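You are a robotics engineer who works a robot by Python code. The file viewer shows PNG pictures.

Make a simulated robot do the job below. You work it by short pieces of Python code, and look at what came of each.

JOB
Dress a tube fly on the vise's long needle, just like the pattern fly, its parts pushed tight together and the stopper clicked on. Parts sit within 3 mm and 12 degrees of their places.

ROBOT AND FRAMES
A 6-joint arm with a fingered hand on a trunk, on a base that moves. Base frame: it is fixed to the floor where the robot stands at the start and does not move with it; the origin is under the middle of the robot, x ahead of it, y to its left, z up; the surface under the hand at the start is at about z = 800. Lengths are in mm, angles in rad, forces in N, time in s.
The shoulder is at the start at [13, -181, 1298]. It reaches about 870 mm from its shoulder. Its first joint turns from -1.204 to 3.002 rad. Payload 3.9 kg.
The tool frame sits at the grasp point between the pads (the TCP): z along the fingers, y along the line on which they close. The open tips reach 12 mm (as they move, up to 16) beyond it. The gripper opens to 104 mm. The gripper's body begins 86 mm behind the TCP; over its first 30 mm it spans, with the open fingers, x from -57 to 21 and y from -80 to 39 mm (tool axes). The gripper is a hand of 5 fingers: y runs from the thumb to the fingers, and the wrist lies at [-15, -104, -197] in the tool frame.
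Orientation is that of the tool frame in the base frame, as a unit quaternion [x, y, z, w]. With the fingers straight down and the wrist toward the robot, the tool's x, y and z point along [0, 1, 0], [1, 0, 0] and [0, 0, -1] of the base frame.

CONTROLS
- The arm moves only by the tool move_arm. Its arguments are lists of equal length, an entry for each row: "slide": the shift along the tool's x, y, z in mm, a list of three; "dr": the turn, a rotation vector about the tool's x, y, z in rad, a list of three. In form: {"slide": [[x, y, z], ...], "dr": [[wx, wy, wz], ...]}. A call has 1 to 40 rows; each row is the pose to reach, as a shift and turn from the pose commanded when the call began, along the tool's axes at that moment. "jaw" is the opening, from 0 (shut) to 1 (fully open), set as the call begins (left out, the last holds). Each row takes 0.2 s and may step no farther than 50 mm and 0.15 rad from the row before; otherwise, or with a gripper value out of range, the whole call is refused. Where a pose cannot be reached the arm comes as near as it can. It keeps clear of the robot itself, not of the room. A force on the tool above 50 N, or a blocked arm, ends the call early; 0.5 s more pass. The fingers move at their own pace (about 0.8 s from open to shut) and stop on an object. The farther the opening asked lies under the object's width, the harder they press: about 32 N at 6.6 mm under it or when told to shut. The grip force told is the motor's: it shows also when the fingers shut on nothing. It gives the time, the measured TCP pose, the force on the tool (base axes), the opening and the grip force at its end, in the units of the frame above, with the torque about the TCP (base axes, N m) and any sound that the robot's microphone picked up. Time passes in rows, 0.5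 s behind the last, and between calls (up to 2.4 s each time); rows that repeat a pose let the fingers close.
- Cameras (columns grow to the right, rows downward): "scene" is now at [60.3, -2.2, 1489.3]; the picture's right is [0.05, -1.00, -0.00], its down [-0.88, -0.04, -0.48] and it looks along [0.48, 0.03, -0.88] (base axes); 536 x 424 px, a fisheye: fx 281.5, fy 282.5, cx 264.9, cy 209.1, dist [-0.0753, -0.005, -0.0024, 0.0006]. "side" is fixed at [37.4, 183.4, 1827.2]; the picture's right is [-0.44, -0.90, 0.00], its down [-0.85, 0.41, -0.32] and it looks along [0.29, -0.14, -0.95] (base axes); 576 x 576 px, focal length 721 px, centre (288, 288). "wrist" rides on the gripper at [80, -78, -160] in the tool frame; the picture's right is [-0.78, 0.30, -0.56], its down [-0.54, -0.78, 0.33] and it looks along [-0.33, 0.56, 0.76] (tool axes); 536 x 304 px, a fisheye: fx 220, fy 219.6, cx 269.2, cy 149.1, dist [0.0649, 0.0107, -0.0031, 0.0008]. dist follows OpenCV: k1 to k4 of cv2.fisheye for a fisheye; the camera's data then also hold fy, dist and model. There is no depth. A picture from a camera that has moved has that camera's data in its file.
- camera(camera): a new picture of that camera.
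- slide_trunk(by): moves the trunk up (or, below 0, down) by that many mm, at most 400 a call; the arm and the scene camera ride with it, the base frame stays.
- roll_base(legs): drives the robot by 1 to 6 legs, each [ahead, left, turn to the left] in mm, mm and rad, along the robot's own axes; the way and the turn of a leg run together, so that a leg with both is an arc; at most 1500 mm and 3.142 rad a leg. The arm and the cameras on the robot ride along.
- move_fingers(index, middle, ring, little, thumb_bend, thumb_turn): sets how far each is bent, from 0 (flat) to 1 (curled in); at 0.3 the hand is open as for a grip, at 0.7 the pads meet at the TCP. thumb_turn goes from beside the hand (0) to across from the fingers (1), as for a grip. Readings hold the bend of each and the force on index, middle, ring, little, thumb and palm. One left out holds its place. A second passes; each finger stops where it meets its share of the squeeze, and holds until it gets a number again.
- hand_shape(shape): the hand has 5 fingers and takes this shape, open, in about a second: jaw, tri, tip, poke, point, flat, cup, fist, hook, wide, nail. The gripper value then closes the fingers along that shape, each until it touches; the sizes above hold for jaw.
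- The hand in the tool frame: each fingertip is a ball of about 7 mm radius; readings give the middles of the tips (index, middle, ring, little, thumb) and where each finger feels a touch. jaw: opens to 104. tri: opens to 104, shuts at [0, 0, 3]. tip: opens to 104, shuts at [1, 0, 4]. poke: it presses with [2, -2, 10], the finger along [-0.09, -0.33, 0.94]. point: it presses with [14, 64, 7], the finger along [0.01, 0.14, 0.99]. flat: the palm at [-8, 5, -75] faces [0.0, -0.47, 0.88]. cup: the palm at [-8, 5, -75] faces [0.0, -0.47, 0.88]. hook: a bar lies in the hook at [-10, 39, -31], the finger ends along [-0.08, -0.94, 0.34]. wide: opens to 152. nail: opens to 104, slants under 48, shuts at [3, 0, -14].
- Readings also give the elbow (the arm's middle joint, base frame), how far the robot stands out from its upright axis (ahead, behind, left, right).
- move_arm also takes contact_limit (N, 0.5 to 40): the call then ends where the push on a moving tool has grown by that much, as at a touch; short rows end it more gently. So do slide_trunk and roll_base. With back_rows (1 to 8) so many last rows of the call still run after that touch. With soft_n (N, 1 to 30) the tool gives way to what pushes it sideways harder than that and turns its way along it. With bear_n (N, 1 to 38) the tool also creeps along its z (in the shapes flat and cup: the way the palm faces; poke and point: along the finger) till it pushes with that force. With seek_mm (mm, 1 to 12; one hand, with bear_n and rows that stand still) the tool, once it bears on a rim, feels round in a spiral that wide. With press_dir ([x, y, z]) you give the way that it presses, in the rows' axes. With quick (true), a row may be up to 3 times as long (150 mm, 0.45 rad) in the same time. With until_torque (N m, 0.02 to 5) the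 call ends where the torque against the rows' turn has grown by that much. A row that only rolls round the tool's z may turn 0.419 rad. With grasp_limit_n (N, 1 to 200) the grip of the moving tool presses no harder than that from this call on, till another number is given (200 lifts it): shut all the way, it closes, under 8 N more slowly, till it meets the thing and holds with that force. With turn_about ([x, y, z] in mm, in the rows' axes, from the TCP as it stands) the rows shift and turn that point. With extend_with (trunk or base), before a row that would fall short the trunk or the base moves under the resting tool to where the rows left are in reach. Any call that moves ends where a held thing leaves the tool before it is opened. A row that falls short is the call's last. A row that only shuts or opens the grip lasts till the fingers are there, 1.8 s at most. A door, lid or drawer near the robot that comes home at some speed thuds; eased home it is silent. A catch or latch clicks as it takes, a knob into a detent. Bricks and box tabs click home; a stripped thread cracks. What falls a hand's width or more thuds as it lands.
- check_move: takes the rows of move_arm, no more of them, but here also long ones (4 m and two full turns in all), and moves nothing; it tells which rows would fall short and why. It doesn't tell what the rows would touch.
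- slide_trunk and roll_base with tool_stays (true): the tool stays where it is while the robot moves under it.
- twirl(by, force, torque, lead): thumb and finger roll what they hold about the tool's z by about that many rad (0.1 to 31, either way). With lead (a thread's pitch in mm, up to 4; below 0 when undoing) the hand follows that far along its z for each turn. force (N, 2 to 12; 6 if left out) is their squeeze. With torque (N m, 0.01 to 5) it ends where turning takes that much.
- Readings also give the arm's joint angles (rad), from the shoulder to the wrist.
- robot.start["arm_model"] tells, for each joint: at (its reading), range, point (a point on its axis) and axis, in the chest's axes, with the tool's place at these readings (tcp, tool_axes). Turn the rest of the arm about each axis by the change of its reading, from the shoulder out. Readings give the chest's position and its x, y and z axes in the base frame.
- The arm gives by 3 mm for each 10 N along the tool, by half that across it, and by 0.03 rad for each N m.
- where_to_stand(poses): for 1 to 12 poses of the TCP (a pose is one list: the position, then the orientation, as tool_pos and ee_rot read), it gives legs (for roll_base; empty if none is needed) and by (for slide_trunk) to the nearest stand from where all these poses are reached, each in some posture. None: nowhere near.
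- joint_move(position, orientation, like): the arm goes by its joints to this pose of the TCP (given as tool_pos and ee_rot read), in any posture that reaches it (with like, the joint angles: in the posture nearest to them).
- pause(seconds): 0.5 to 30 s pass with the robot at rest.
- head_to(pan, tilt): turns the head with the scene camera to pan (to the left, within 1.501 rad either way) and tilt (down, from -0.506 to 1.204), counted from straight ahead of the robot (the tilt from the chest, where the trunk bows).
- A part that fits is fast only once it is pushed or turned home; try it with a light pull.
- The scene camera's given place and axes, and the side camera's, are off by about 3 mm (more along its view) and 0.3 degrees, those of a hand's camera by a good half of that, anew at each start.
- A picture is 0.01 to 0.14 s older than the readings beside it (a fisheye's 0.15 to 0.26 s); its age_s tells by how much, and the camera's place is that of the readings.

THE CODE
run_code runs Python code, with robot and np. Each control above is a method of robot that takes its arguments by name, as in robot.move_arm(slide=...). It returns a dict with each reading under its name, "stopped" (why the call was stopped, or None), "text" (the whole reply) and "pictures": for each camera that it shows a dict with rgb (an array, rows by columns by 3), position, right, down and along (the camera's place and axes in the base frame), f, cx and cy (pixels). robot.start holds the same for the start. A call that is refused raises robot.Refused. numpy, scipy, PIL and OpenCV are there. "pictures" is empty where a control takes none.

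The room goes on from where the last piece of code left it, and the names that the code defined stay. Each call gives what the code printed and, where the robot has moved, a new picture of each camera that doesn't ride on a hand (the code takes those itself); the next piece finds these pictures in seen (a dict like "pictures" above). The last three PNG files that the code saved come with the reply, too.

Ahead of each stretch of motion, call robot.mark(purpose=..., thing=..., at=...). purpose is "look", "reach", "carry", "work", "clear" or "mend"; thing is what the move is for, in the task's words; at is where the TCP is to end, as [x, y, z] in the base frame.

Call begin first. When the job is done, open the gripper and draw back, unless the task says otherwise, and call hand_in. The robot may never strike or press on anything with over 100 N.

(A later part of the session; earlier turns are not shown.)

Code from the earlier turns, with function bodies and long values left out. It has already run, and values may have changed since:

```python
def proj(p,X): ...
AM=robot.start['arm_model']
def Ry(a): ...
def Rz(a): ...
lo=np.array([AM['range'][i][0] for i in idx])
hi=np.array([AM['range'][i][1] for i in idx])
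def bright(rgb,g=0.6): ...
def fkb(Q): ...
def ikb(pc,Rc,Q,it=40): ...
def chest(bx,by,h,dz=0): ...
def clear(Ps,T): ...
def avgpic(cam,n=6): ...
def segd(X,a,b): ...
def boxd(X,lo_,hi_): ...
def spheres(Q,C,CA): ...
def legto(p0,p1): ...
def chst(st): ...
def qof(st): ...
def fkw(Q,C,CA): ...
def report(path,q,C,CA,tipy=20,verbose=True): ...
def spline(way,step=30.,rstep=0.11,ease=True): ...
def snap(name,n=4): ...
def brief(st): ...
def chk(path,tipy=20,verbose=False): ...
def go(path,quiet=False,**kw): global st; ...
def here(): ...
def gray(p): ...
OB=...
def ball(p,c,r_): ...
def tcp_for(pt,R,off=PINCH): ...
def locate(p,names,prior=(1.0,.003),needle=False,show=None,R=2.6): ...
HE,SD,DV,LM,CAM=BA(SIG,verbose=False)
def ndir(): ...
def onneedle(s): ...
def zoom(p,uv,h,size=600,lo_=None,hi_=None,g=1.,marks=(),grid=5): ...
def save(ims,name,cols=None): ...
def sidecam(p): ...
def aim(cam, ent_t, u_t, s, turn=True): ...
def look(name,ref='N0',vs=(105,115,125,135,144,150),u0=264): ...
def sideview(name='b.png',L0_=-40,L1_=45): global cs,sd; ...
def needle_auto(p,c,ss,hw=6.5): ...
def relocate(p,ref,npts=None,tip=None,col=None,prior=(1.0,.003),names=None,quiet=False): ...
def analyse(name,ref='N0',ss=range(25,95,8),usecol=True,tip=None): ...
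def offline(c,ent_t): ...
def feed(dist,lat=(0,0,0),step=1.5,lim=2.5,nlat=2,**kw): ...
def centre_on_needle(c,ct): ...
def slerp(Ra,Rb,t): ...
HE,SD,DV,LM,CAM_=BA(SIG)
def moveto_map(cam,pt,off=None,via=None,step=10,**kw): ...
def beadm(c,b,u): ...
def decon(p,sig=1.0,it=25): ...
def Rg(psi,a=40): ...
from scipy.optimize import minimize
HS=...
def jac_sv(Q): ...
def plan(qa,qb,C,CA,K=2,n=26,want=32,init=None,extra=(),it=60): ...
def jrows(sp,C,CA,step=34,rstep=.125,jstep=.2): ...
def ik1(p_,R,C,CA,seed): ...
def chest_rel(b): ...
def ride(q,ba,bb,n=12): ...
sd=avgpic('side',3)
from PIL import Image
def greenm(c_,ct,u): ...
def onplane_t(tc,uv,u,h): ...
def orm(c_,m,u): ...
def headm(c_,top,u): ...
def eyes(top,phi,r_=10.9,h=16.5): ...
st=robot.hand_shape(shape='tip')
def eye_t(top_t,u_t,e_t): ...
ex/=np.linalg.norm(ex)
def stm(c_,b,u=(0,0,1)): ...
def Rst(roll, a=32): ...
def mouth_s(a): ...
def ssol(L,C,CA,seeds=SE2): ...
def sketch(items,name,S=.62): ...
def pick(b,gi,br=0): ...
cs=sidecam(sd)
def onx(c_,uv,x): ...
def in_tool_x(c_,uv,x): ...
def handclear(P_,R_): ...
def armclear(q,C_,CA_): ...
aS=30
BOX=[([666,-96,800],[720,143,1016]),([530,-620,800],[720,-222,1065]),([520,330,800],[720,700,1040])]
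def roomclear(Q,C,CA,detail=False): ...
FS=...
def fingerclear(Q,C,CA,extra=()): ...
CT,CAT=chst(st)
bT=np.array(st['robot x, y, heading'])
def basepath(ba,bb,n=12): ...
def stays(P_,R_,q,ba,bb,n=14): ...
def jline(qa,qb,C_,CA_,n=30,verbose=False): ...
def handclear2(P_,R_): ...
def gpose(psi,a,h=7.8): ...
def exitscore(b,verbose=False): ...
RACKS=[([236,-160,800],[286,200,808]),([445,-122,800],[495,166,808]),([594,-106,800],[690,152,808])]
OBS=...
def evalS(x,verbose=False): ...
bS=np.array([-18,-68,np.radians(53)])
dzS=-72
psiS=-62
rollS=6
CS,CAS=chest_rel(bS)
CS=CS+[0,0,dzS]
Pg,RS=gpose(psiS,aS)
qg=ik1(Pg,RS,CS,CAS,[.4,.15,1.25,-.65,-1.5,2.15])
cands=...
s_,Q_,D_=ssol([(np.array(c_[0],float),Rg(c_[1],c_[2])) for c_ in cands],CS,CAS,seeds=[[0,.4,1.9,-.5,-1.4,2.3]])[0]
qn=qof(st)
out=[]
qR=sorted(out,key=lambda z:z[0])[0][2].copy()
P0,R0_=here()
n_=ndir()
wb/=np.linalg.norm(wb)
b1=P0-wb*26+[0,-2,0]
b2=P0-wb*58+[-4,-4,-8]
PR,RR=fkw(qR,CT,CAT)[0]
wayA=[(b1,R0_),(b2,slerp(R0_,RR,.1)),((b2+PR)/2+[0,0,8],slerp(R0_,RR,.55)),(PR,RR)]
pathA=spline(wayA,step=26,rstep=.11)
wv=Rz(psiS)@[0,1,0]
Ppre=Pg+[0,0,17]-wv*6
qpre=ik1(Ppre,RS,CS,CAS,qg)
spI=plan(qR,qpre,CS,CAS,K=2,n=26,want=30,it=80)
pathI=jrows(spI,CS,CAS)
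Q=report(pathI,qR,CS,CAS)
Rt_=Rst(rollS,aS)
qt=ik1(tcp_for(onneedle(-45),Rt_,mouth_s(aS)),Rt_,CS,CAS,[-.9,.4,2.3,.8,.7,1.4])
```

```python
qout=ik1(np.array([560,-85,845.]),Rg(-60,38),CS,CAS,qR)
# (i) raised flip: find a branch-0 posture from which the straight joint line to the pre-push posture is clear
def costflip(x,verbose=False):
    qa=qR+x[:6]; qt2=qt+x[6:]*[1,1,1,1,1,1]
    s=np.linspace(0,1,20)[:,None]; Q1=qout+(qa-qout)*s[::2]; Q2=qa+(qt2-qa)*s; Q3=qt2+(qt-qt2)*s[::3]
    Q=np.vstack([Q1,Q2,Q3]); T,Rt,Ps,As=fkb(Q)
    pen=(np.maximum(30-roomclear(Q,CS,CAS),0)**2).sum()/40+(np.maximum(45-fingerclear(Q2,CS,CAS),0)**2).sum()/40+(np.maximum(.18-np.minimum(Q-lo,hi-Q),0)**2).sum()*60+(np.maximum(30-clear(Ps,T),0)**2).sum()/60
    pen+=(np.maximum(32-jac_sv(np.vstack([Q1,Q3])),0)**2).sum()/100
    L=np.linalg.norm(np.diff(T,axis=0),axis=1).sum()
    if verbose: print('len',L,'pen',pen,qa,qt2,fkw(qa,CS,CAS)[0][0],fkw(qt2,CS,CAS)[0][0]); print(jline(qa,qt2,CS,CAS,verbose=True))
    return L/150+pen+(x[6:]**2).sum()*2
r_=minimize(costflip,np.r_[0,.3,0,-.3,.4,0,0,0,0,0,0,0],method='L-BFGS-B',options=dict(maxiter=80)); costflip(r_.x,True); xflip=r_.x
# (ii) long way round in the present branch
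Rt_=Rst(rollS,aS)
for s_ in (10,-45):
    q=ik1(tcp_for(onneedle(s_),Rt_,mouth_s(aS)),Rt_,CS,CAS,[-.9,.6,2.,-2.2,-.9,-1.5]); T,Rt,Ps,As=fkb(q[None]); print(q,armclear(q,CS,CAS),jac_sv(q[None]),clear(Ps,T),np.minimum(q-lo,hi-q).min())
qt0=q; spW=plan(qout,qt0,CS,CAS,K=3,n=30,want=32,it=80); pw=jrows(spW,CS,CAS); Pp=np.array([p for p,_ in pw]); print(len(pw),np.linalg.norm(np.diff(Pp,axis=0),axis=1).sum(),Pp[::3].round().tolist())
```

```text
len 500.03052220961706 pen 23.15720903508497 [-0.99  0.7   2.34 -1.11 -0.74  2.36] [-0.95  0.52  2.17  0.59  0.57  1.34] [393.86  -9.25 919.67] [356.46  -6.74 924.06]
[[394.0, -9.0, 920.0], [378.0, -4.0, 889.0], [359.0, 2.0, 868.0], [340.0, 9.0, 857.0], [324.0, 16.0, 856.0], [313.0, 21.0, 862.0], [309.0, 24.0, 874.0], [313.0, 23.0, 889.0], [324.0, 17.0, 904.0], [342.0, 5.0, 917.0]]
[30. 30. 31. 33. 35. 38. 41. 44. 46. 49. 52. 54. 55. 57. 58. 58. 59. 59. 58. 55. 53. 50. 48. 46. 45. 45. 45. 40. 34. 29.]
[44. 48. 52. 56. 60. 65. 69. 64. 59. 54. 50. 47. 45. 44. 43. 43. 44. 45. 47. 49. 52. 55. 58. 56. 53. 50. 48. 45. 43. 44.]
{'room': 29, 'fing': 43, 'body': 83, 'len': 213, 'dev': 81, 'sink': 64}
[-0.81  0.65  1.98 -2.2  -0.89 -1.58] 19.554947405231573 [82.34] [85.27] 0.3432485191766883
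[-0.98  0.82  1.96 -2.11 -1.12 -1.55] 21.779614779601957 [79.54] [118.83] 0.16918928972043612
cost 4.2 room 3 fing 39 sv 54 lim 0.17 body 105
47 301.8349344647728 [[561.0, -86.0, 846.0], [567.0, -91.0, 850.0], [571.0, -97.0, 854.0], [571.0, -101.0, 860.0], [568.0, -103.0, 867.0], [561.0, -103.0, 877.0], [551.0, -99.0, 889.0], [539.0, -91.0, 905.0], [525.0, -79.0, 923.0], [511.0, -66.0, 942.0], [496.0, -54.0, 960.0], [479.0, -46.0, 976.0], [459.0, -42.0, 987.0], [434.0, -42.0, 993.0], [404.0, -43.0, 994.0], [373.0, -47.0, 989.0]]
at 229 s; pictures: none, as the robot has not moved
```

```python
def evalS(x,verbose=False):
    bx,by,h,dz,psi,roll=x; C_,CA_=chest(bx,by,h,dz); Pg,Rg_=gpose(psi,aS); Rt_=Rst(roll,aS)
    L=[(Pg,Rg_),(Pg+[0,0,13],Rg_),(tcp_for(onneedle(10),Rt_,mouth_s(aS)),Rt_),(tcp_for(onneedle(-50),Rt_,mouth_s(aS)),Rt_)]
    pc=np.array([CA_.T@(p_-C_) for p_,_ in L]); Rc=np.array([CA_.T@R for _,R in L])
    Q,e,J=ikb(pc,Rc,np.array([[.45,.15,1.15,-.65,-1.4,2.15]]*2+[[-.8,.8,1.9,-2.2,-1.,-1.45]]*2),it=14)
    T,Rt,Ps,As=fkb(Q); m=np.minimum(Q-lo,hi-Q).min(1); cl=clear(Ps,T); sv=np.linalg.svd(J,compute_uv=False)[:,-1]; rc=roomclear(Q,C_,CA_,detail=True)
    D=np.c_[m/.22,cl/36,sv/45,rc[:,:11].min(1)/[30,24,24,24],rc[:,11:].min(1)/[20,13,15,15]]
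    if verbose: print(Q); print(D); print(rc[:,:11].round(),rc[:,11:].min(1))
    return np.log(np.exp(-10*D).sum())/10+e.max()*.1+max(0,bx+15)*.05+max(0,roll-10)*.02
best=None
for x0 in ([-40,-30,48,-72,-65,8],[-70,10,45,-72,-64,8]):
    sc_=np.array([20,20,3,10,4,5])
    r_=minimize(lambda y:evalS(np.array(x0)+y*sc_),np.zeros(6),method='Nelder-Mead',options=dict(maxfev=700,xatol=.03,fatol=1e-3,initial_simplex=np.vstack([np.zeros(6),np.eye(6)])))
    x=np.array(x0)+r_.x*sc_; print(x,r_.fun)
    if best is None or r_.fun<best[0]: best=(r_.fun,x)
evalS(best[1],True)
```

```text
[ -67.36  -57.65   39.93 -125.97  -59.64    9.98] -0.8848373870983522
[ -64.21  -61.04   38.74 -131.13  -60.39    9.99] -0.8862052416964822
[[ 0.67 -0.06  1.01 -0.79 -1.36  1.99]
 [ 0.68 -0.06  1.04 -0.79 -1.39  1.96]
 [-0.53  0.73  2.07 -2.11 -0.48 -1.53]
 [-0.77  1.06  2.06 -1.92 -0.84 -1.51]]
[[1.57 1.16 1.92 1.02 1.18]
 [1.56 1.19 1.96 1.04 1.2 ]
 [2.02 2.95 1.21 1.09 1.38]
 [1.73 3.8  1.15 1.18 4.49]]
[[148.  55.  31.  38.  34.  31.  39.  60.  73.  54.  58.]
 [149.  56.  37.  30.  25.  25.  38.  59.  73.  54.  59.]
 [178. 104.  57.  59.  56.  47.  26.  37.  51.  42.  53.]
 [228. 178. 123. 109.  90.  64.  28.  49.  62.  50.  62.]] [23.7  15.54 20.76 67.31]
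at 229 s; pictures: none, as the robot has not moved
```

```python
for x in ([-55,-45,44,-100,-61,10],[-60,-30,45,-90,-62,10],[-50,-50,46,-95,-62,10]): print(x,evalS(x,True))
```

```text
[[ 0.53  0.05  1.13 -0.72 -1.38  2.03]
 [ 0.54  0.05  1.17 -0.71 -1.41  2.  ]
 [-0.7   0.8   2.02 -2.08 -0.72 -1.53]
 [-0.94  1.08  1.99 -1.93 -1.06 -1.49]]
[[2.05 1.   2.07 1.06 1.21]
 [2.06 1.03 2.12 1.04 1.21]
 [2.05 3.05 1.5  1.1  1.38]
 [0.95 4.13 1.18 1.24 4.49]]
[[140.  58.  34.  36.  34.  32.  39.  60.  74.  54.  58.]
 [139.  59.  40.  29.  25.  26.  37.  59.  74.  54.  59.]
 [220. 153. 101.  92.  79.  58.  26.  37.  51.  42.  53.]
 [269. 228. 160. 137. 109.  75.  30.  49.  62.  50.  62.]] [24.13 15.74 20.76 67.32]
[-55, -45, 44, -100, -61, 10] -0.8285861905061485
[[ 0.5   0.1   1.14 -0.68 -1.38  2.06]
 [ 0.51  0.1   1.18 -0.68 -1.41  2.03]
 [-0.75  0.86  1.98 -2.06 -0.82 -1.49]
 [-1.    1.12  1.94 -1.92 -1.15 -1.45]]
[[2.26 1.14 2.08 1.02 1.24]
 [2.27 1.17 2.12 0.98 1.24]
 [1.81 3.44 1.53 1.19 1.38]
 [0.7  4.57 1.14 1.34 4.49]]
[[139.  63.  38.  34.  32.  31.  39.  61.  74.  55.  58.]
 [138.  63.  38.  26.  24.  25.  37.  60.  74.  55.  59.]
 [240. 178. 121. 108.  90.  65.  28.  37.  50.  42.  53.]
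 [287. 251. 177. 150. 119.  81.  32.  49.  61.  50.  62.]] [24.82 16.06 20.76 67.32]
[-60, -30, 45, -90, -62, 10] -0.6829822921819999
[[ 0.51  0.07  1.15 -0.71 -1.41  2.07]
 [ 0.52  0.07  1.18 -0.71 -1.44  2.04]
 [-0.73  0.78  2.02 -2.07 -0.76 -1.55]
 [-0.97  1.05  1.99 -1.94 -1.08 -1.51]]
[[2.15 1.02 2.09 1.08 1.24]
 [2.15 1.05 2.14 1.06 1.24]
 [1.92 2.93 1.55 1.04 1.38]
 [0.85 4.02 1.25 1.2  4.49]]
[[136.  58.  37.  35.  34.  32.  38.  61.  74.  55.  58.]
 [135.  59.  38.  28.  25.  27.  37.  60.  74.  55.  59.]
 [223. 157. 104.  95.  80.  58.  25.  37.  51.  42.  53.]
 [271. 230. 160. 137. 109.  74.  29.  49.  62.  50.  62.]] [24.82 16.06 20.75 67.32]
[-50, -50, 46, -95, -62, 10] -0.789209541322213
at 229 s; pictures: none, as the robot has not moved
```

```python
bS=np.array([-58,-55,np.radians(42)]); dzS=-112; psiS=-61; rollS=10
evalS([-58,-55,42,-112,-61,10],True)
CS,CAS=chest_rel(bS); CS=CS+[0,0,dzS]
Pg,RS=gpose(psiS,aS); qg=ik1(Pg,RS,CS,CAS,[.55,.05,1.1,-.7,-1.4,2.05]); print('qg',qg,armclear(qg,CS,CAS))
cands=[((x_,y_,z_),psi,a) for x_ in (470,510,550) for y_ in (-90,-130) for z_ in (845,870) for psi in (-75,-60,-45) for a in (32,44)]
s_,Q_,D_=ssol([(np.array(c_[0],float),Rg(c_[1],c_[2])) for c_ in cands],CS,CAS,seeds=[[0,.4,1.9,-.5,-1.4,2.3]])[0]
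qn=qof(st); out=[]
for cnd,sc_,q,D in zip(cands,s_,Q_,D_):
    if sc_<1.1: continue
    rd=ride(q,bT,bS,n=14); low=min(roomclear(q[None],CS+[0,0,z],CAS)[0] for z in np.linspace(0,-dzS,6))
    pT_=rd[0,2:]; ln=np.linalg.norm(pT_-[330,10,1000])+np.linalg.norm(np.array(cnd[0])-[624,86,830])
    out.append((ln+100*(np.linalg.norm(q-qn)+np.linalg.norm(q-qg))+30*max(0,42-min(rd[:,:2].min(),low)),cnd,q,rd[:,:2].min(0).round(),pT_.round(),round(low),D))
out.sort(key=lambda z:z[0])
for o in out[:6]: print(round(o[0]),*o[1:])
qR=out[0][2].copy()
wv=Rz(psiS)@[0,1,0]
Ppre=Pg+[0,0,17]-wv*6; qpre=ik1(Ppre,RS,CS,CAS,qg)
Rt_=Rst(rollS,aS); qt0=ik1(tcp_for(onneedle(-28),Rt_,mouth_s(aS)),Rt_,CS,CAS,[-.8,.9,2.,-2.,-.9,-1.5]); print('qt0',qt0)
qout=ik1(np.array([575,-75,845.]),Rg(-60,38),CS,CAS,qR)
spW=plan(qout,qt0,CS,CAS,K=3,n=40,want=32,it=120); pw=jrows(spW,CS,CAS,jstep=.26,rstep=.135); Pp=np.array([p for p,_ in pw]); print(len(pw),np.linalg.norm(np.diff(Pp,axis=0),axis=1).sum())
Q=report(pw,qout,CS,CAS)
```

```text
[[ 0.59  0.    1.07 -0.76 -1.38  2.02]
 [ 0.6   0.    1.11 -0.75 -1.4   1.99]
 [-0.63  0.76  2.04 -2.09 -0.62 -1.54]
 [-0.87  1.07  2.02 -1.93 -0.96 -1.51]]
[[1.84 1.03 2.   1.04 1.21]
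 [1.83 1.06 2.05 1.03 1.21]
 [2.15 2.93 1.39 1.08 1.38]
 [1.29 3.9  1.18 1.2  4.49]]
[[144.  59.  34.  36.  34.  31.  39.  60.  74.  54.  58.]
 [143.  59.  39.  29.  25.  25.  37.  59.  74.  54.  59.]
 [201. 130.  81.  77.  69.  53.  26.  37.  51.  42.  53.]
 [251. 206. 143. 124. 100.  70.  29.  49.  62.  50.  62.]] [24.12 15.74 20.76 67.32]
qg [ 0.58  0.    1.09 -0.76 -1.38  2.02] 31.133357458281296
931 ((470, -130, 845), -60, 44) [-0.37  0.33  2.23 -0.58 -1.45  2.19] [56. 34.] [223.  38. 957.] 49 [1.15 2.76 2.22 2.22]
1036 ((470, -130, 845), -60, 32) [-0.23  0.34  2.23 -0.46 -1.7   1.97] [50. 31.] [223.  38. 957.] 41 [1.14 2.86 2.01 1.94]
1102 ((510, -130, 845), -45, 44) [-0.53  0.79  2.19 -0.29 -1.23  2.42] [34. 29.] [259.  21. 957.] 34 [1.28 5.94 1.23 1.54]
1111 ((470, -130, 870), -75, 44) [-0.17  0.16  2.17 -0.77 -1.67  2.15] [55. 27.] [223.  38. 982.] 29 [1.33 1.35 2.69 1.51]
1173 ((470, -130, 845), -75, 44) [-0.2   0.15  2.12 -0.78 -1.61  2.21] [41. 25.] [223.  38. 957.] 32 [1.59 1.24 2.87 1.49]
1220 ((510, -130, 845), -45, 32) [-0.37  0.73  2.22 -0.12 -1.47  2.12] [36. 25.] [259.  21. 957.] 36 [1.18 5.8  1.27 1.61]
qt0 [-0.78  0.95  2.03 -1.99 -0.83 -1.52]
cost 3.1 room -12 fing 28 sv 32 lim 0.30 body 78
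44 277.8151797150194
0 [575. -77. 846.] [ 0.06  0.32  1.87 -0.49 -1.48  1.94] e0.0 m0.52 sv90 body79 room-10 tips82 dq0.04
1 [575. -79. 847.] [ 0.04  0.32  1.88 -0.52 -1.44  1.88] e0.0 m0.57 sv90 body81 room-4 tips81 dq0.07
2 [574. -82. 849.] [ 0.    0.33  1.88 -0.55 -1.38  1.79] e0.0 m0.63 sv90 body84 room3 tips80 dq0.09
3 [572. -85. 851.] [-0.03  0.34  1.89 -0.59 -1.32  1.7 ] e0.0 m0.62 sv90 body86 room11 tips78 dq0.09
4 [571. -88. 853.] [-0.06  0.35  1.9  -0.63 -1.27  1.61] e0.0 m0.61 sv89 body89 room16 tips76 dq0.09
5 [568. -90. 855.] [-0.09  0.36  1.91 -0.66 -1.21  1.53] e0.0 m0.60 sv87 body91 room22 tips74 dq0.08
6 [566. -92. 858.] [-0.12  0.38  1.92 -0.69 -1.16  1.45] e0.0 m0.59 sv85 body94 room24 tips73 dq0.08
7 [563. -93. 860.] [-0.15  0.39  1.93 -0.73 -1.1   1.36] e0.0 m0.58 sv81 body97 room20 tips71 dq0.08
8 [559. -94. 863.] [-0.18  0.4   1.94 -0.76 -1.05  1.28] e0.0 m0.57 sv77 body100 room15 tips70 dq0.08
9 [556. -95. 867.] [-0.21  0.41  1.95 -0.79 -1.    1.2 ] e0.0 m0.56 sv73 body103 room17 tips69 dq0.08
10 [552. -96. 870.] [-0.24  0.43  1.96 -0.83 -0.96  1.12] e0.0 m0.55 sv69 body107 room25 tips69 dq0.08
11 [548. -96. 874.] [-0.27  0.44  1.98 -0.86 -0.91  1.05] e0.0 m0.54 sv64 body111 room27 tips70 dq0.08
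12 [543. -96. 878.] [-0.3   0.46  1.99 -0.89 -0.87  0.97] e0.0 m0.53 sv60 body115 room29 tips70 dq0.08
13 [539. -96. 883.] [-0.33  0.48  2.   -0.92 -0.83  0.89] e0.0 m0.51 sv56 body119 room32 tips71 dq0.08
14 [534. -95. 888.] [-0.36  0.5   2.01 -0.95 -0.8   0.82] e0.0 m0.50 sv52 body124 room36 tips72 dq0.08
15 [529. -95. 893.] [-0.39  0.52  2.03 -0.98 -0.76  0.74] e0.0 m0.48 sv48 body130 room35 tips75 dq0.08
16 [523. -94. 899.] [-0.43  0.55  2.04 -1.01 -0.73  0.67] e0.0 m0.47 sv45 body134 room34 tips78 dq0.08
17 [518. -93. 904.] [-0.46  0.57  2.06 -1.04 -0.7   0.59] e0.0 m0.46 sv42 body134 room32 tips81 dq0.08
18 [512. -91. 909.] [-0.49  0.6   2.07 -1.07 -0.68  0.51] e0.0 m0.44 sv39 body134 room31 tips86 dq0.08
19 [506. -90. 914.] [-0.52  0.63  2.09 -1.1  -0.66  0.44] e0.0 m0.43 sv37 body135 room32 tips90 dq0.08
20 [500. -89. 919.] [-0.55  0.66  2.1  -1.13 -0.65  0.36] e0.0 m0.41 sv35 body136 room34 tips95 dq0.08
21 [493. -87. 924.] [-0.58  0.69  2.11 -1.16 -0.64  0.29] e0.0 m0.40 sv34 body133 room32 tips99 dq0.08
22 [487. -86. 928.] [-0.61  0.72  2.12 -1.19 -0.63  0.21] e0.0 m0.39 sv33 body129 room34 tips99 dq0.08
23 [480. -84. 932.] [-0.64  0.75  2.13 -1.22 -0.62  0.13] e0.0 m0.38 sv32 body127 room36 tips99 dq0.08
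24 [474. -83. 936.] [-0.68  0.79  2.14 -1.24 -0.63  0.05] e0.0 m0.37 sv32 body124 room34 tips100 dq0.08
25 [467. -81. 940.] [-0.71  0.82  2.15 -1.27 -0.63 -0.03] e0.0 m0.36 sv32 body122 room33 tips101 dq0.08
26 [461. -79. 944.] [-0.73  0.85  2.16 -1.3  -0.63 -0.11] e0.0 m0.36 sv32 body120 room35 tips102 dq0.08
27 [454. -77. 947.] [-0.76  0.88  2.16 -1.33 -0.64 -0.2 ] e0.0 m0.35 sv33 body118 room33 tips102 dq0.08
28 [448. -75. 951.] [-0.79  0.9   2.16 -1.37 -0.65 -0.28] e0.0 m0.35 sv34 body117 room33 tips95 dq0.08
29 [441. -72. 955.] [-0.81  0.93  2.16 -1.4  -0.66 -0.37] e0.0 m0.34 sv35 body116 room34 tips89 dq0.09
30 [435. -69. 959.] [-0.83  0.95  2.16 -1.44 -0.68 -0.45] e0.0 m0.33 sv36 body115 room36 tips82 dq0.09
31 [428. -66. 964.] [-0.84  0.96  2.16 -1.47 -0.69 -0.54] e0.0 m0.31 sv38 body115 room39 tips75 dq0.09
32 [422. -63. 968.] [-0.85  0.98  2.16 -1.51 -0.7  -0.63] e0.0 m0.30 sv40 body115 room42 tips68 dq0.09
33 [417. -60. 972.] [-0.85  0.98  2.15 -1.56 -0.72 -0.72] e0.0 m0.30 sv42 body115 room45 tips60 dq0.09
34 [411. -57. 977.] [-0.85  0.99  2.14 -1.6  -0.73 -0.8 ] e0.0 m0.30 sv44 body116 room44 tips54 dq0.09
35 [405. -53. 980.] [-0.85  0.99  2.13 -1.65 -0.74 -0.89] e0.0 m0.30 sv47 body116 room43 tips47 dq0.09
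36 [400. -50. 984.] [-0.85  0.99  2.12 -1.69 -0.75 -0.98] e0.0 m0.30 sv49 body117 room41 tips41 dq0.09
37 [394. -47. 986.] [-0.84  0.99  2.11 -1.74 -0.77 -1.07] e0.0 m0.31 sv52 body118 room39 tips35 dq0.09
38 [389. -44. 988.] [-0.83  0.98  2.09 -1.79 -0.78 -1.15] e0.0 m0.32 sv54 body119 room37 tips30 dq0.09
39 [384. -41. 990.] [-0.82  0.98  2.08 -1.84 -0.79 -1.24] e0.0 m0.33 sv56 body120 room35 tips24 dq0.09
40 [379. -37. 990.] [-0.81  0.97  2.06 -1.89 -0.81 -1.33] e0.0 m0.34 sv58 body122 room33 tips19 dq0.09
41 [374. -34. 990.] [-0.8   0.96  2.05 -1.93 -0.82 -1.42] e0.0 m0.36 sv59 body123 room30 tips15 dq0.09
42 [370. -32. 989.] [-0.79  0.95  2.04 -1.97 -0.83 -1.48] e0.0 m0.37 sv61 body125 room29 tips11 dq0.07
43 [368. -31. 988.] [-0.78  0.95  2.03 -1.99 -0.83 -1.52] e0.0 m0.37 sv61 body125 room28 tips10 dq0.03
at 229 s; pictures: none, as the robot has not moved
```

```python
_spheres=spheres
def spheres(Q,C,CA):
    X,rad=_spheres(Q,C,CA)
    ex_=[X[:,i]*(1-f)+X[:,i+1]*f for i in (2,3,4,5) for f in (1/3,2/3)]; er=[rad[i]*(1-f)+rad[i+1]*f for i in (2,3,4,5) for f in (1/3,2/3)]
    return np.concatenate([X,np.stack(ex_,1)],1),np.r_[rad,er]
def roomclear(Q,C,CA,detail=False):
    X,rad=spheres(Q,C,CA)
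    d=np.min([segd(X,a,b)-r for a,b,r in OBS]+[boxd(X,*b) for b in BOX],0)
    d=np.minimum(d,730-X[...,0])
    dt=np.min([boxd(X,[195,-700,700],[720,720,800])]+[boxd(X,*b) for b in RACKS],0)+np.r_[np.zeros(11),np.full(len(HS),25),np.zeros(8)]
    d=np.minimum(d,dt)-rad
    return d if detail else d.min(1)
def armclear(q,C_,CA_): d=roomclear(np.array(q)[None],C_,CA_,detail=True)[0]; return min(d[:11].min(),d[-8:].min())
print('arm at grasp',armclear(qg,CS,CAS),armclear(qpre,CS,CAS))
FS_nail=FS.copy(); FS_open=np.vstack([[[0,29,3,8],[2,45,-22,10],[0,-30,2,9],[0,-42,-26,12]],FS_nail[5:]]); FS=FS_open
for cnd in (((470,-130,845),-60,44),((470,-145,845),-63,42),((480,-150,840),-66,42)):
    q=ik1(np.array(cnd[0],float),Rg(cnd[1],cnd[2]),CS,CAS,qR); rd=ride(q,bT,bS,n=24); print(cnd,q,rd[:,:2].min(0).round(),rd[0,2:].round(),[int(roomclear(q[None],CS+[0,0,z],CAS)[0]) for z in np.linspace(0,-dzS,6)])
print(rd.round()[::2])
```

```text
arm at grasp 30.770971082047474 21.056165515041847
((470, -130, 845), -60, 44) [-0.37  0.33  2.23 -0.58 -1.45  2.19] [56. 33.] [223.  38. 957.] [48, 68, 70, 70, 70, 70]
((470, -145, 845), -63, 42) [-0.37  0.37  2.23 -0.54 -1.53  2.22] [64. 44.] [217.  25. 957.] [48, 64, 64, 64, 64, 64]
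((480, -150, 840), -66, 42) [-0.34  0.38  2.19 -0.55 -1.56  2.25] [56. 41.] [223.  16. 952.] [42, 55, 55, 55, 55, 55]
[[ 146.  112.  223.   16.  952.]
 [ 134.  106.  242.   -3.  952.]
 [ 120.   88.  262.  -21.  952.]
 [ 104.   71.  283.  -38.  952.]
 [  87.   57.  304.  -55.  952.]
 [  73.   49.  326.  -71.  952.]
 [  63.   43.  348.  -85.  952.]
 [  60.   45.  371.  -99.  952.]
 [  64.   55.  394. -112.  952.]
 [  74.   71.  418. -124.  952.]
 [  86.   83.  443. -135.  952.]
 [  70.   55.  467. -145.  952.]]
at 229 s; pictures: none, as the robot has not moved
```

```python
qR=ik1(np.array([470,-145,845.]),Rg(-63,42),CS,CAS,qR)
P0,R0_=here(); n_=ndir(); wb=R0_[:,2]-n_*(R0_[:,2]@n_); wb/=np.linalg.norm(wb)
b1=P0-wb*24+[0,-1,0]; b2=P0-wb*54+[-4,0,-6]
PR,RR=fkw(qR,CT,CAT)[0]
way=[(P0,R0_),(b1,R0_),(b2,slerp(R0_,RR,.12)),((b2+PR)/2+[0,0,8],slerp(R0_,RR,.58)),(PR,RR)]
path=[(P0,R0_)]*2+spline(way[:2],step=9,ease=False)[:-1]+spline(way[1:],step=24,rstep=.12)
Q=chk(path); print(fingerclear(Q,CT,CAT).round())
robot.mark(purpose='clear',thing='yellow head on the needle',at=b1.round().tolist())
go(path[:4],jaw=0.38,quiet=True,contact_limit=8); print(st['stopped'],st['grip_width'],st['force'])
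assert st['stopped'] is None and st['grip_force']<1.5
robot.mark(purpose='reach',thing='black stopper',at=Pg.round().tolist())
go(path[4:])
sideview('b.png',-115,25)
p=snap('F0')
Image.fromarray(bright(p['rgb'],.8)).resize((1608,912),Image.BICUBIC).save('c.png')
```

```text
n21 e0.0 m0.28 sv62 body58 room27 tips-15 dq0.09 [-0.37  0.37  2.23 -0.54 -1.53  2.22]
[  8.   8.  10.  13.  27.  37.  44.  49.  54.  58.  61.  66.  71.  78.  86.  94. 103. 111. 118. 122. 119.]
None 38.2 [-0.2, 0.1, -0.6]
{'stopped': None, 'time': 236.3, 'tool_pos': [216.8, 24.0, 956.9], 'ee_rot': [0.934, 0.009, 0.356, -0.001], 'force': [0.0, -0.2, -0.9], 'moment': [-0.01, 0.01, -0.01], 'grip_width': 38.2, 'grip_force': 0.2, 'finger forces': [0.1, 0.0, 0.0, 0.0, 0.1, 0.0]}
  tips [-0.7, 27.0, 4.5] [-0.6, -27.8, 3.5] q [-0.356, 0.353, 0.0, 2.238, -0.56, -1.539, 2.189] trunk [-400.0, 57.0]
   joints allow a turn about the tool's z of : [0.698, -1.222]
  err [ 0.18 -0.77 -0.15] [-0.26  0.27  0.08]
at 236 s; pictures: scene, side, b.png, c.png
```

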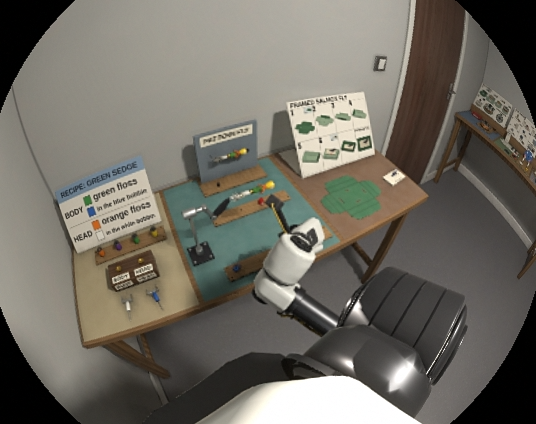

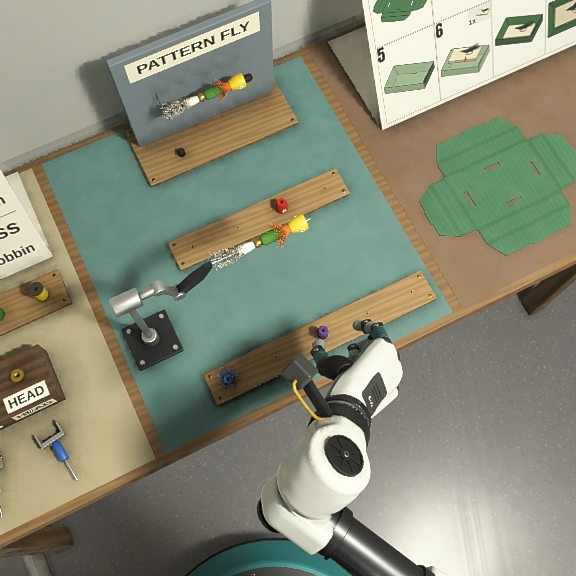

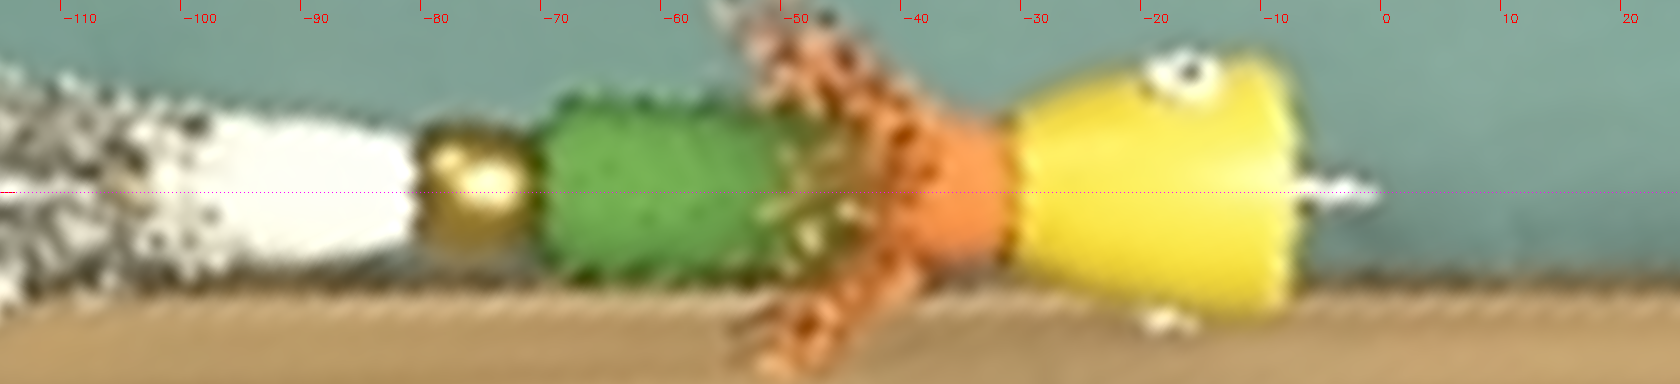

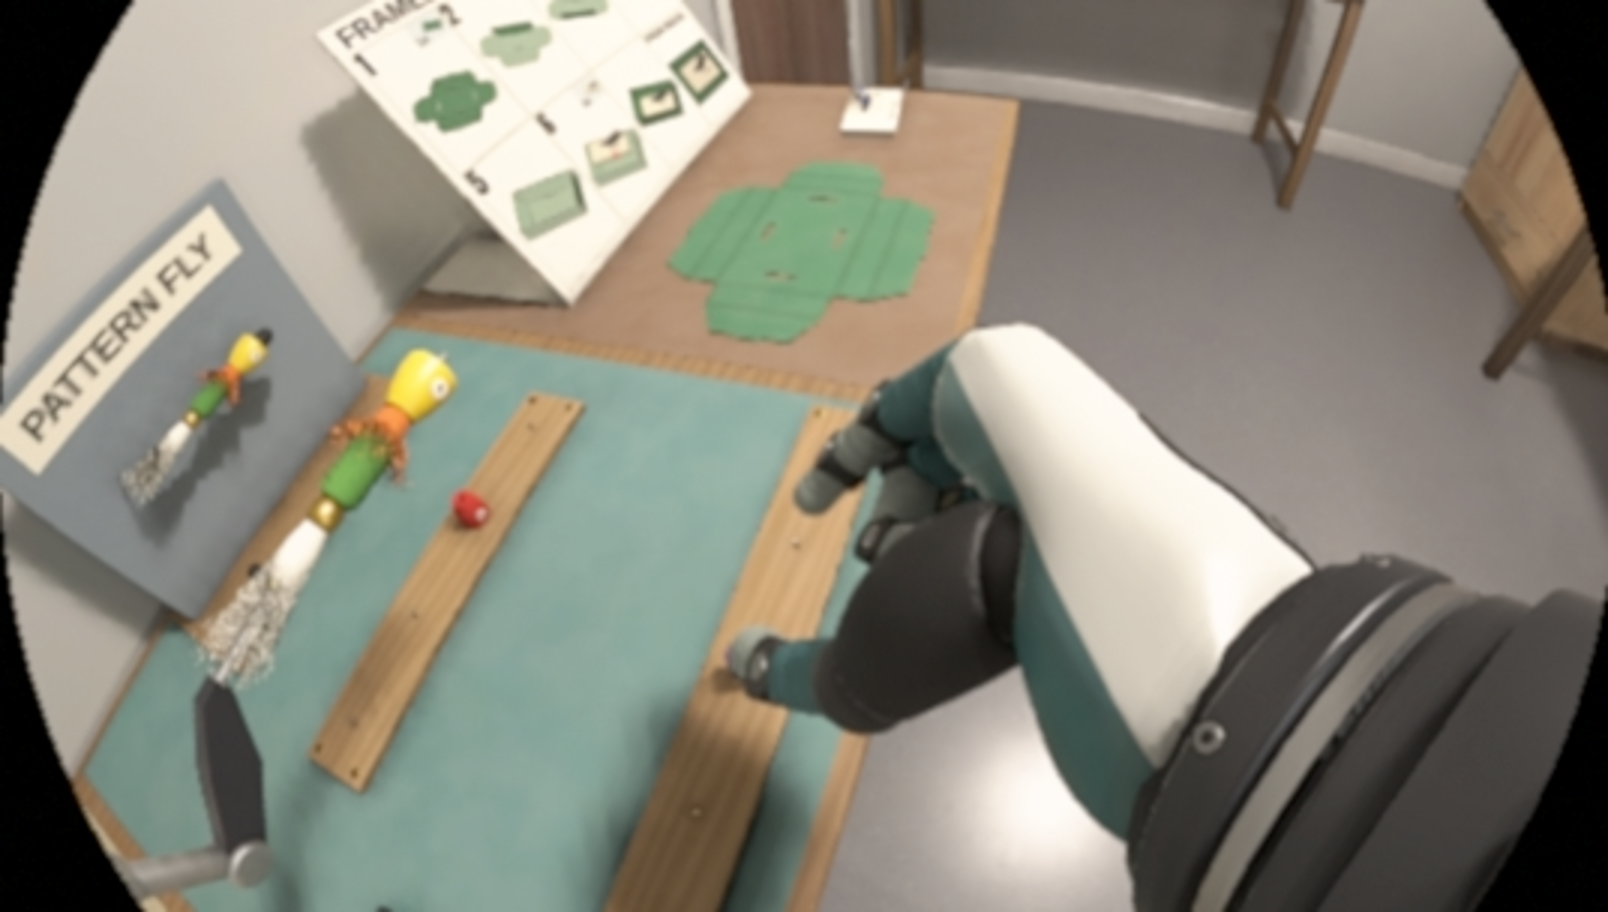

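```python
c,ob=locate(p,['fA','fB','fC','fD','redh'],R=3.5); CAM['F0']=c; OB['F0']=ob
def eyeat(roll,s_=16.2,r_=11.2,sgn=1): return onneedle(s_)+sgn*r_*(Ry(roll)@ex)
ims=[]
for pp,cc in ((p,c),(sd,cs)):
    uv=proj(cc,onneedle(18)); h=24*cc['f']/np.linalg.norm(onneedle(18)-cc['position'])
    mk=headm(cc,onneedle(32.5),ndir())+[proj(cc,eyeat(r_)) for r_ in (-12,0,12)]+[proj(cc,LM['tip'])]
    ims.append(zoom(pp,uv,h,size=760,marks=mk))
save(ims,'a.png')
```

```text
locate [-0.21 -0.5  -0.78 -0.51  3.28 -2.13] {'fA': [0.2, -0.1], 'fB': [0.0, -0.1], 'fC': [0.3, 0.2], 'fD': [-0.1, 0.0], 'redh': [-0.3, -0.1]}
at 236 s; pictures: a.png
```

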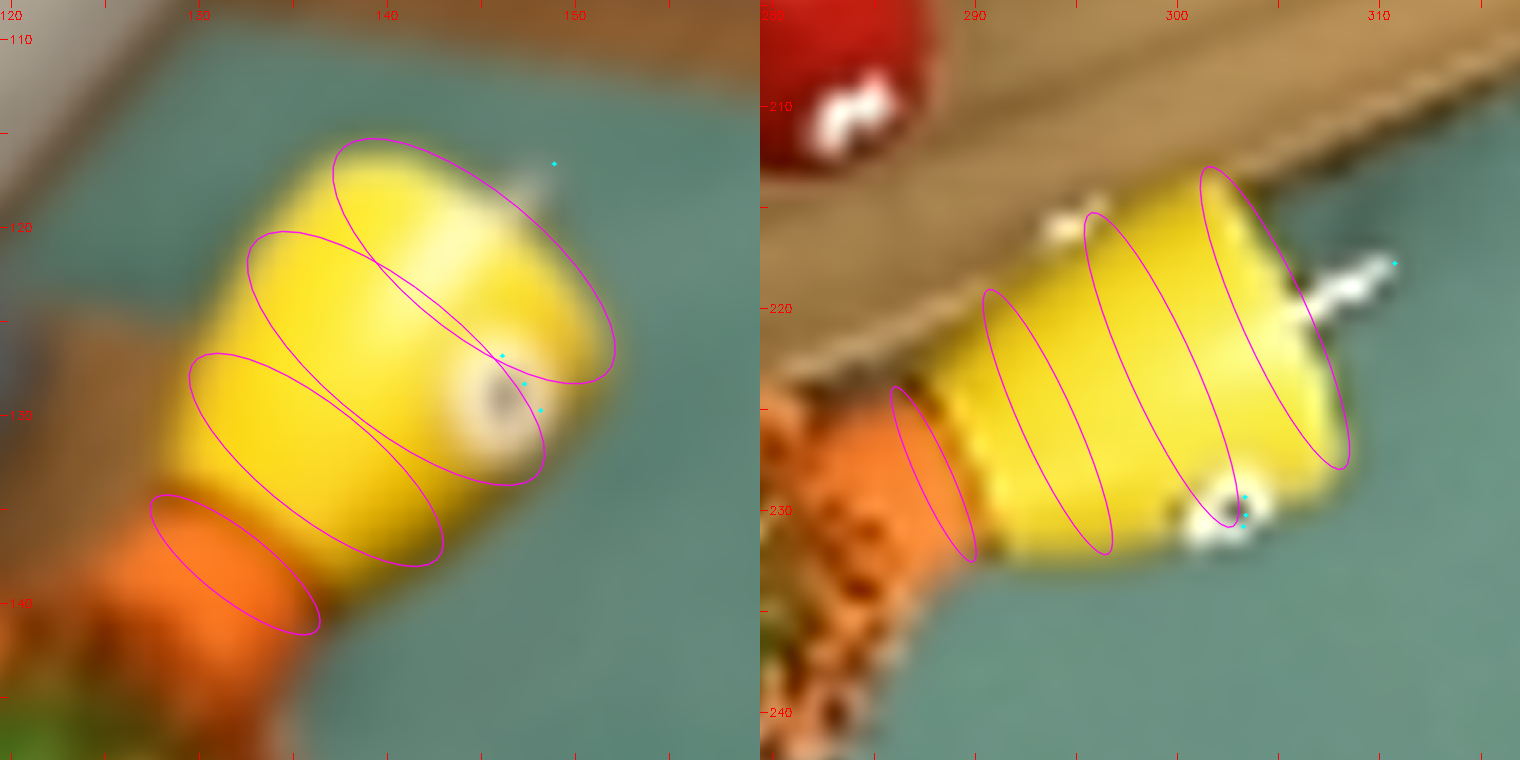

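```python
bnow=np.array(st['robot x, y, heading']); rd=ride(qof(st),bnow,bS,n=24); print(rd[:,:2].min(0).round())
assert rd[:,:2].min()>35
robot.mark(purpose='reach',thing='black stopper',at=Pg.round().tolist())
st=robot.roll_base(legs=[legto(bnow,bS)]); brief(st); print(st['robot x, y, heading'],st['chest position'],st['stands out'])
C,CA=chst(st); print([int(roomclear(qof(st)[None],C+[0,0,z],CA)[0]) for z in np.linspace(0,dzS,6)])
```

```text
[63. 41.]
{'stopped': None, 'time': 239.9, 'tool_pos': [465.5, -145.6, 957.7], 'ee_rot': [0.908, 0.218, 0.347, -0.081], 'force': [0.1, 0.1, -0.1], 'moment': [0.02, -0.04, 0.01], 'grip_width': 38.2, 'grip_force': 0.1, 'finger forces': [0.0, 0.1, 0.0, 0.0, 0.0, 0.1]}
  tips [-0.7, 27.0, 4.5] [-0.6, -27.8, 3.5] q [-0.354, 0.347, 0.0, 2.238, -0.565, -1.539, 2.185] trunk [-400.0, 57.0]
[-60.1, -51.4, 0.729] [-78.6, -73.7, 1296.3] [353.0, 295.0, 284.0, 464.0]
[70, 70, 70, 70, 69, 49]
at 240 s; pictures: scene, side
```

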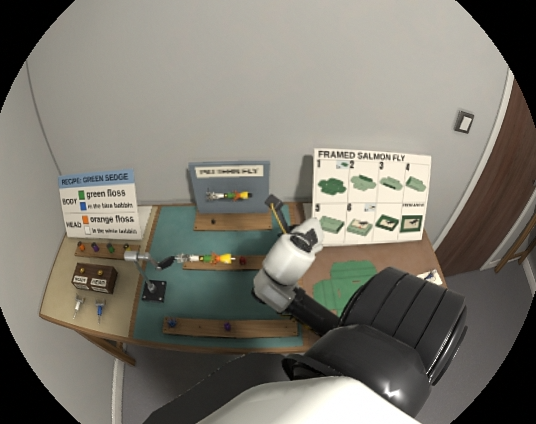

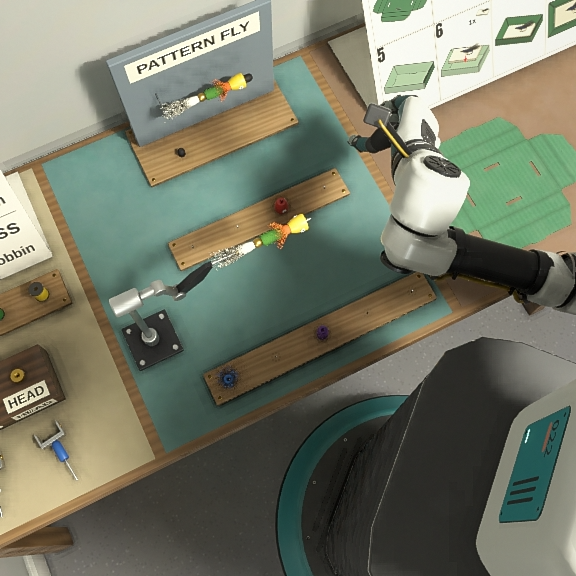

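```python
st=robot.slide_trunk(by=dzS); brief(st); print(st['chest position'],st['chest axes'])
st=robot.hand_shape(shape='nail'); brief(st)
C,CA=chst(st); q=qof(st); X,rad=spheres(q[None],C,CA)
sd=avgpic('side',3); cs=sidecam(sd); sc=avgpic('scene',3)
idx=list(range(11))
save([zoom(cs,proj(cs,X[0,5]),150,size=800,grid=0,marks=[ball(cs,X[0,i],rad[i]) for i in idx],g=.7),zoom(sc,proj(sc,X[0,5]),110,size=800,grid=0,marks=[ball(sc,X[0,i],rad[i]) for i in idx],g=.7)],'a.png')
p=snap('S_0'); Image.fromarray(bright(p['rgb'],.8)).resize((1608,912),Image.BICUBIC).save('c.png')
```

```text
{'stopped': None, 'time': 244.8, 'tool_pos': [466.4, -146.7, 846.0], 'ee_rot': [0.908, 0.218, 0.347, -0.081], 'force': [0.1, 0.1, 0.2], 'moment': [-0.03, 0.01, -0.01], 'grip_width': 38.2, 'grip_force': 0.0, 'finger forces': [0.0, 0.1, 0.0, 0.0, 0.0, 0.1]}
  tips [-0.7, 27.0, 4.5] [-0.6, -27.8, 3.5] q [-0.358, 0.389, 0.0, 2.295, -0.55, -1.555, 2.229] trunk [-288.0, 169.0]
[-64.5, -62.2, 1183.8] [[0.7457, 0.662, -0.0757], [-0.6638, 0.7479, 0.0026], [0.0584, 0.0483, 0.9971]]
{'stopped': None, 'time': 245.9, 'tool_pos': [466.7, -146.8, 845.8], 'ee_rot': [0.909, 0.217, 0.347, -0.08], 'force': [-0.2, 0.2, -0.9], 'moment': [0.03, 0.02, 0.03], 'grip_width': 92.9, 'grip_force': 0.2, 'finger forces': [0.1, 0.0, 0.0, 0.0, 0.0, 0.0]}
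  tips [0.7, 58.5, 2.0] [0.7, -59.1, 2.0] q [-0.36, 0.389, 0.0, 2.293, -0.55, -1.555, 2.231] trunk [-288.0, 169.0]
at 250 s; pictures: scene, side, a.png, c.png
```

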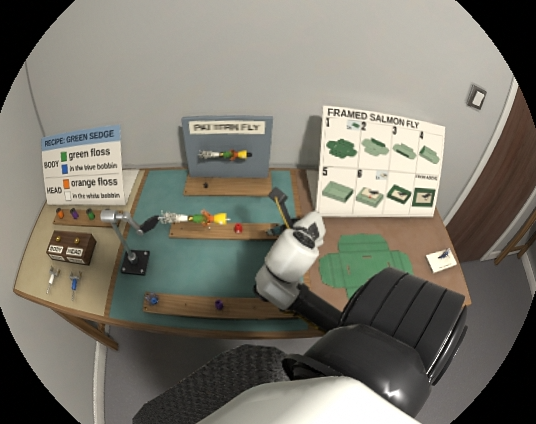

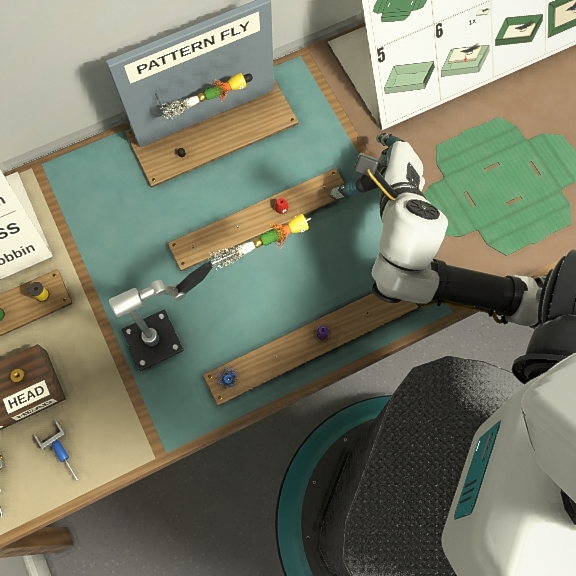

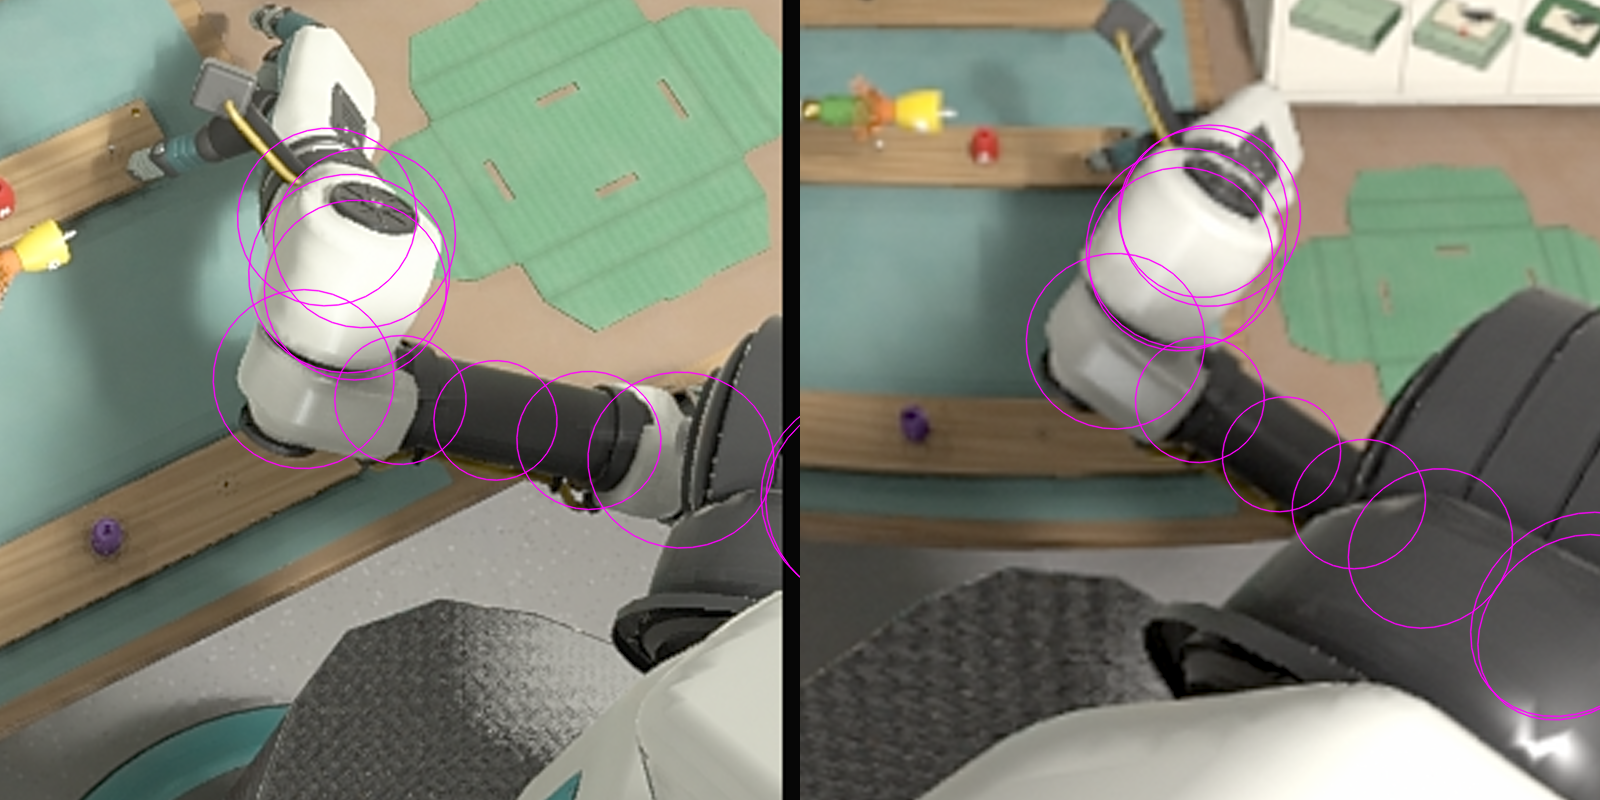

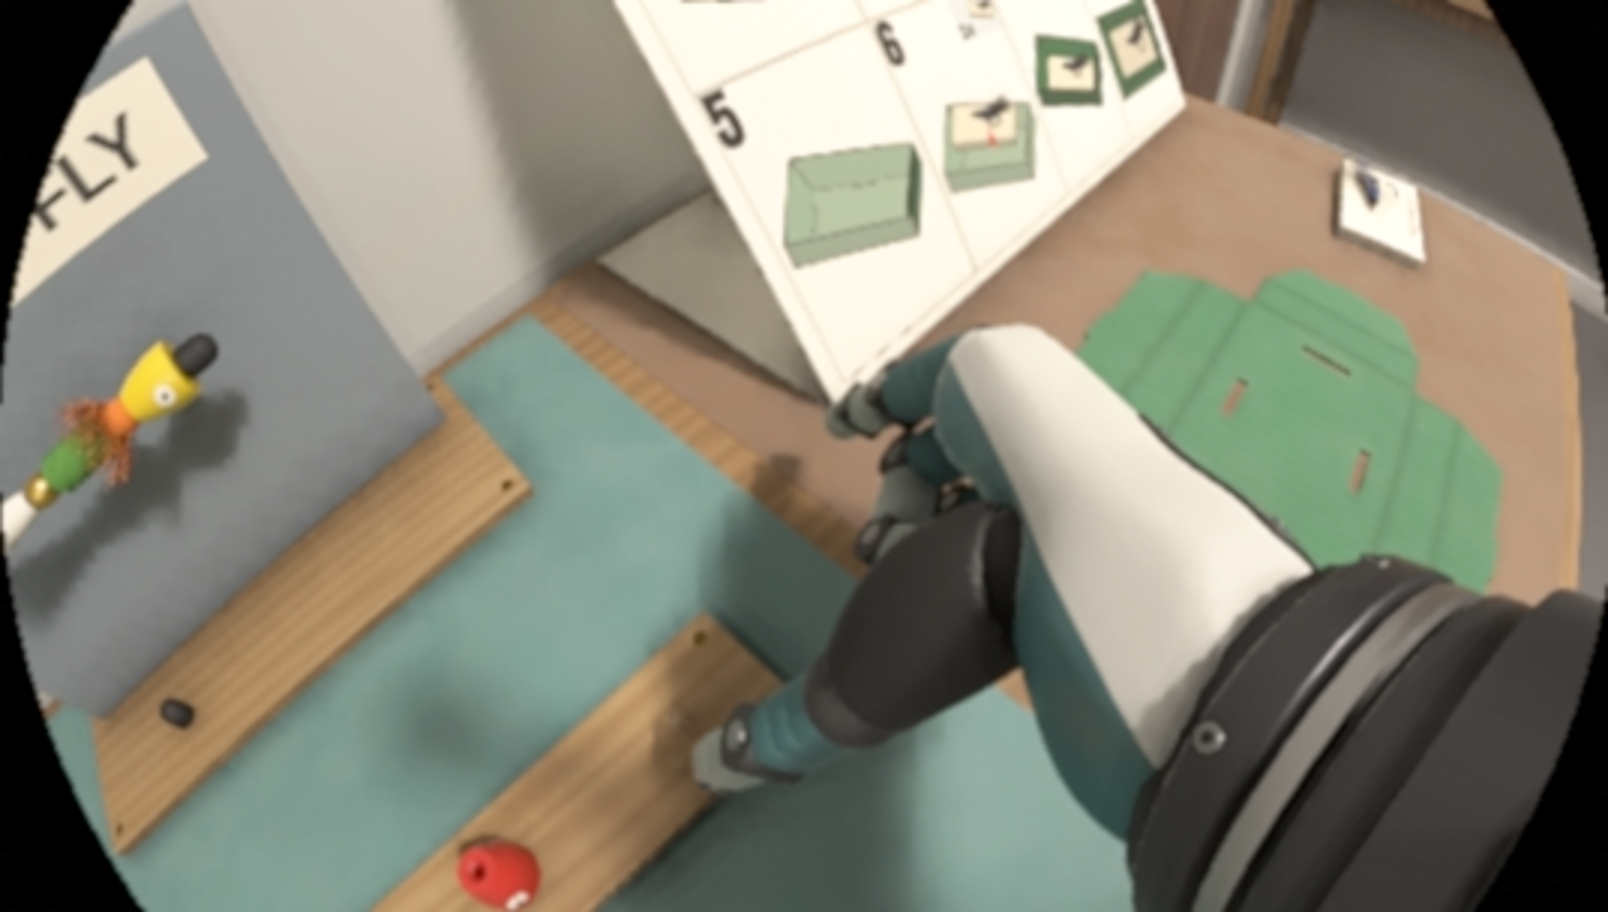

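```python
FS=FS_nail
CS,CAS=chst(st); qR=qof(st); print(fkw(qR,CS,CAS)[0][0],here()[0])
for psi in (-67,-64,-61,-58):
    Pg,RS=gpose(psi,aS); q=ik1(Pg,RS,CS,CAS,qg); T,Rt,Ps,As=fkb(q[None]); q2=ik1(Pg+[0,0,14],RS,CS,CAS,q)
    print(psi,q,'arm',armclear(q,CS,CAS).round(),armclear(q2,CS,CAS).round(),'body',clear(Ps,T).round(),handclear2(Pg,RS),handclear2(Pg+[0,0,14],RS))
for roll in (6,10,15):
    Rt_=Rst(roll,aS)
    for s_ in (10,-30):
        q=ik1(tcp_for(onneedle(s_),Rt_,mouth_s(aS)),Rt_,CS,CAS,[-.8,.9,2.,-2.,-.9,-1.5]); T,Rt,Ps,As=fkb(q[None]); print(roll,s_,q,armclear(q,CS,CAS).round(),jac_sv(q[None]).round(),clear(Ps,T).round())
```

```text
Traceback (most recent call last):
  File "code183", line 2, in <module>
    CS,CAS=chst(st); qR=qof(st); print(fkw(qR,CS,CAS)[0][0],here()[0])
                        ~~~^^^^
  File "code29", line 6, in qof
    def qof(st): return np.array(st['joint angles'])[idx]
                        ~~~~~~~~~~~~~~~~~~~~~~~~~~~~^^^^^
IndexError: index 7 is out of bounds for axis 0 with size 7
at 250 s; pictures: none, as the robot has not moved
```

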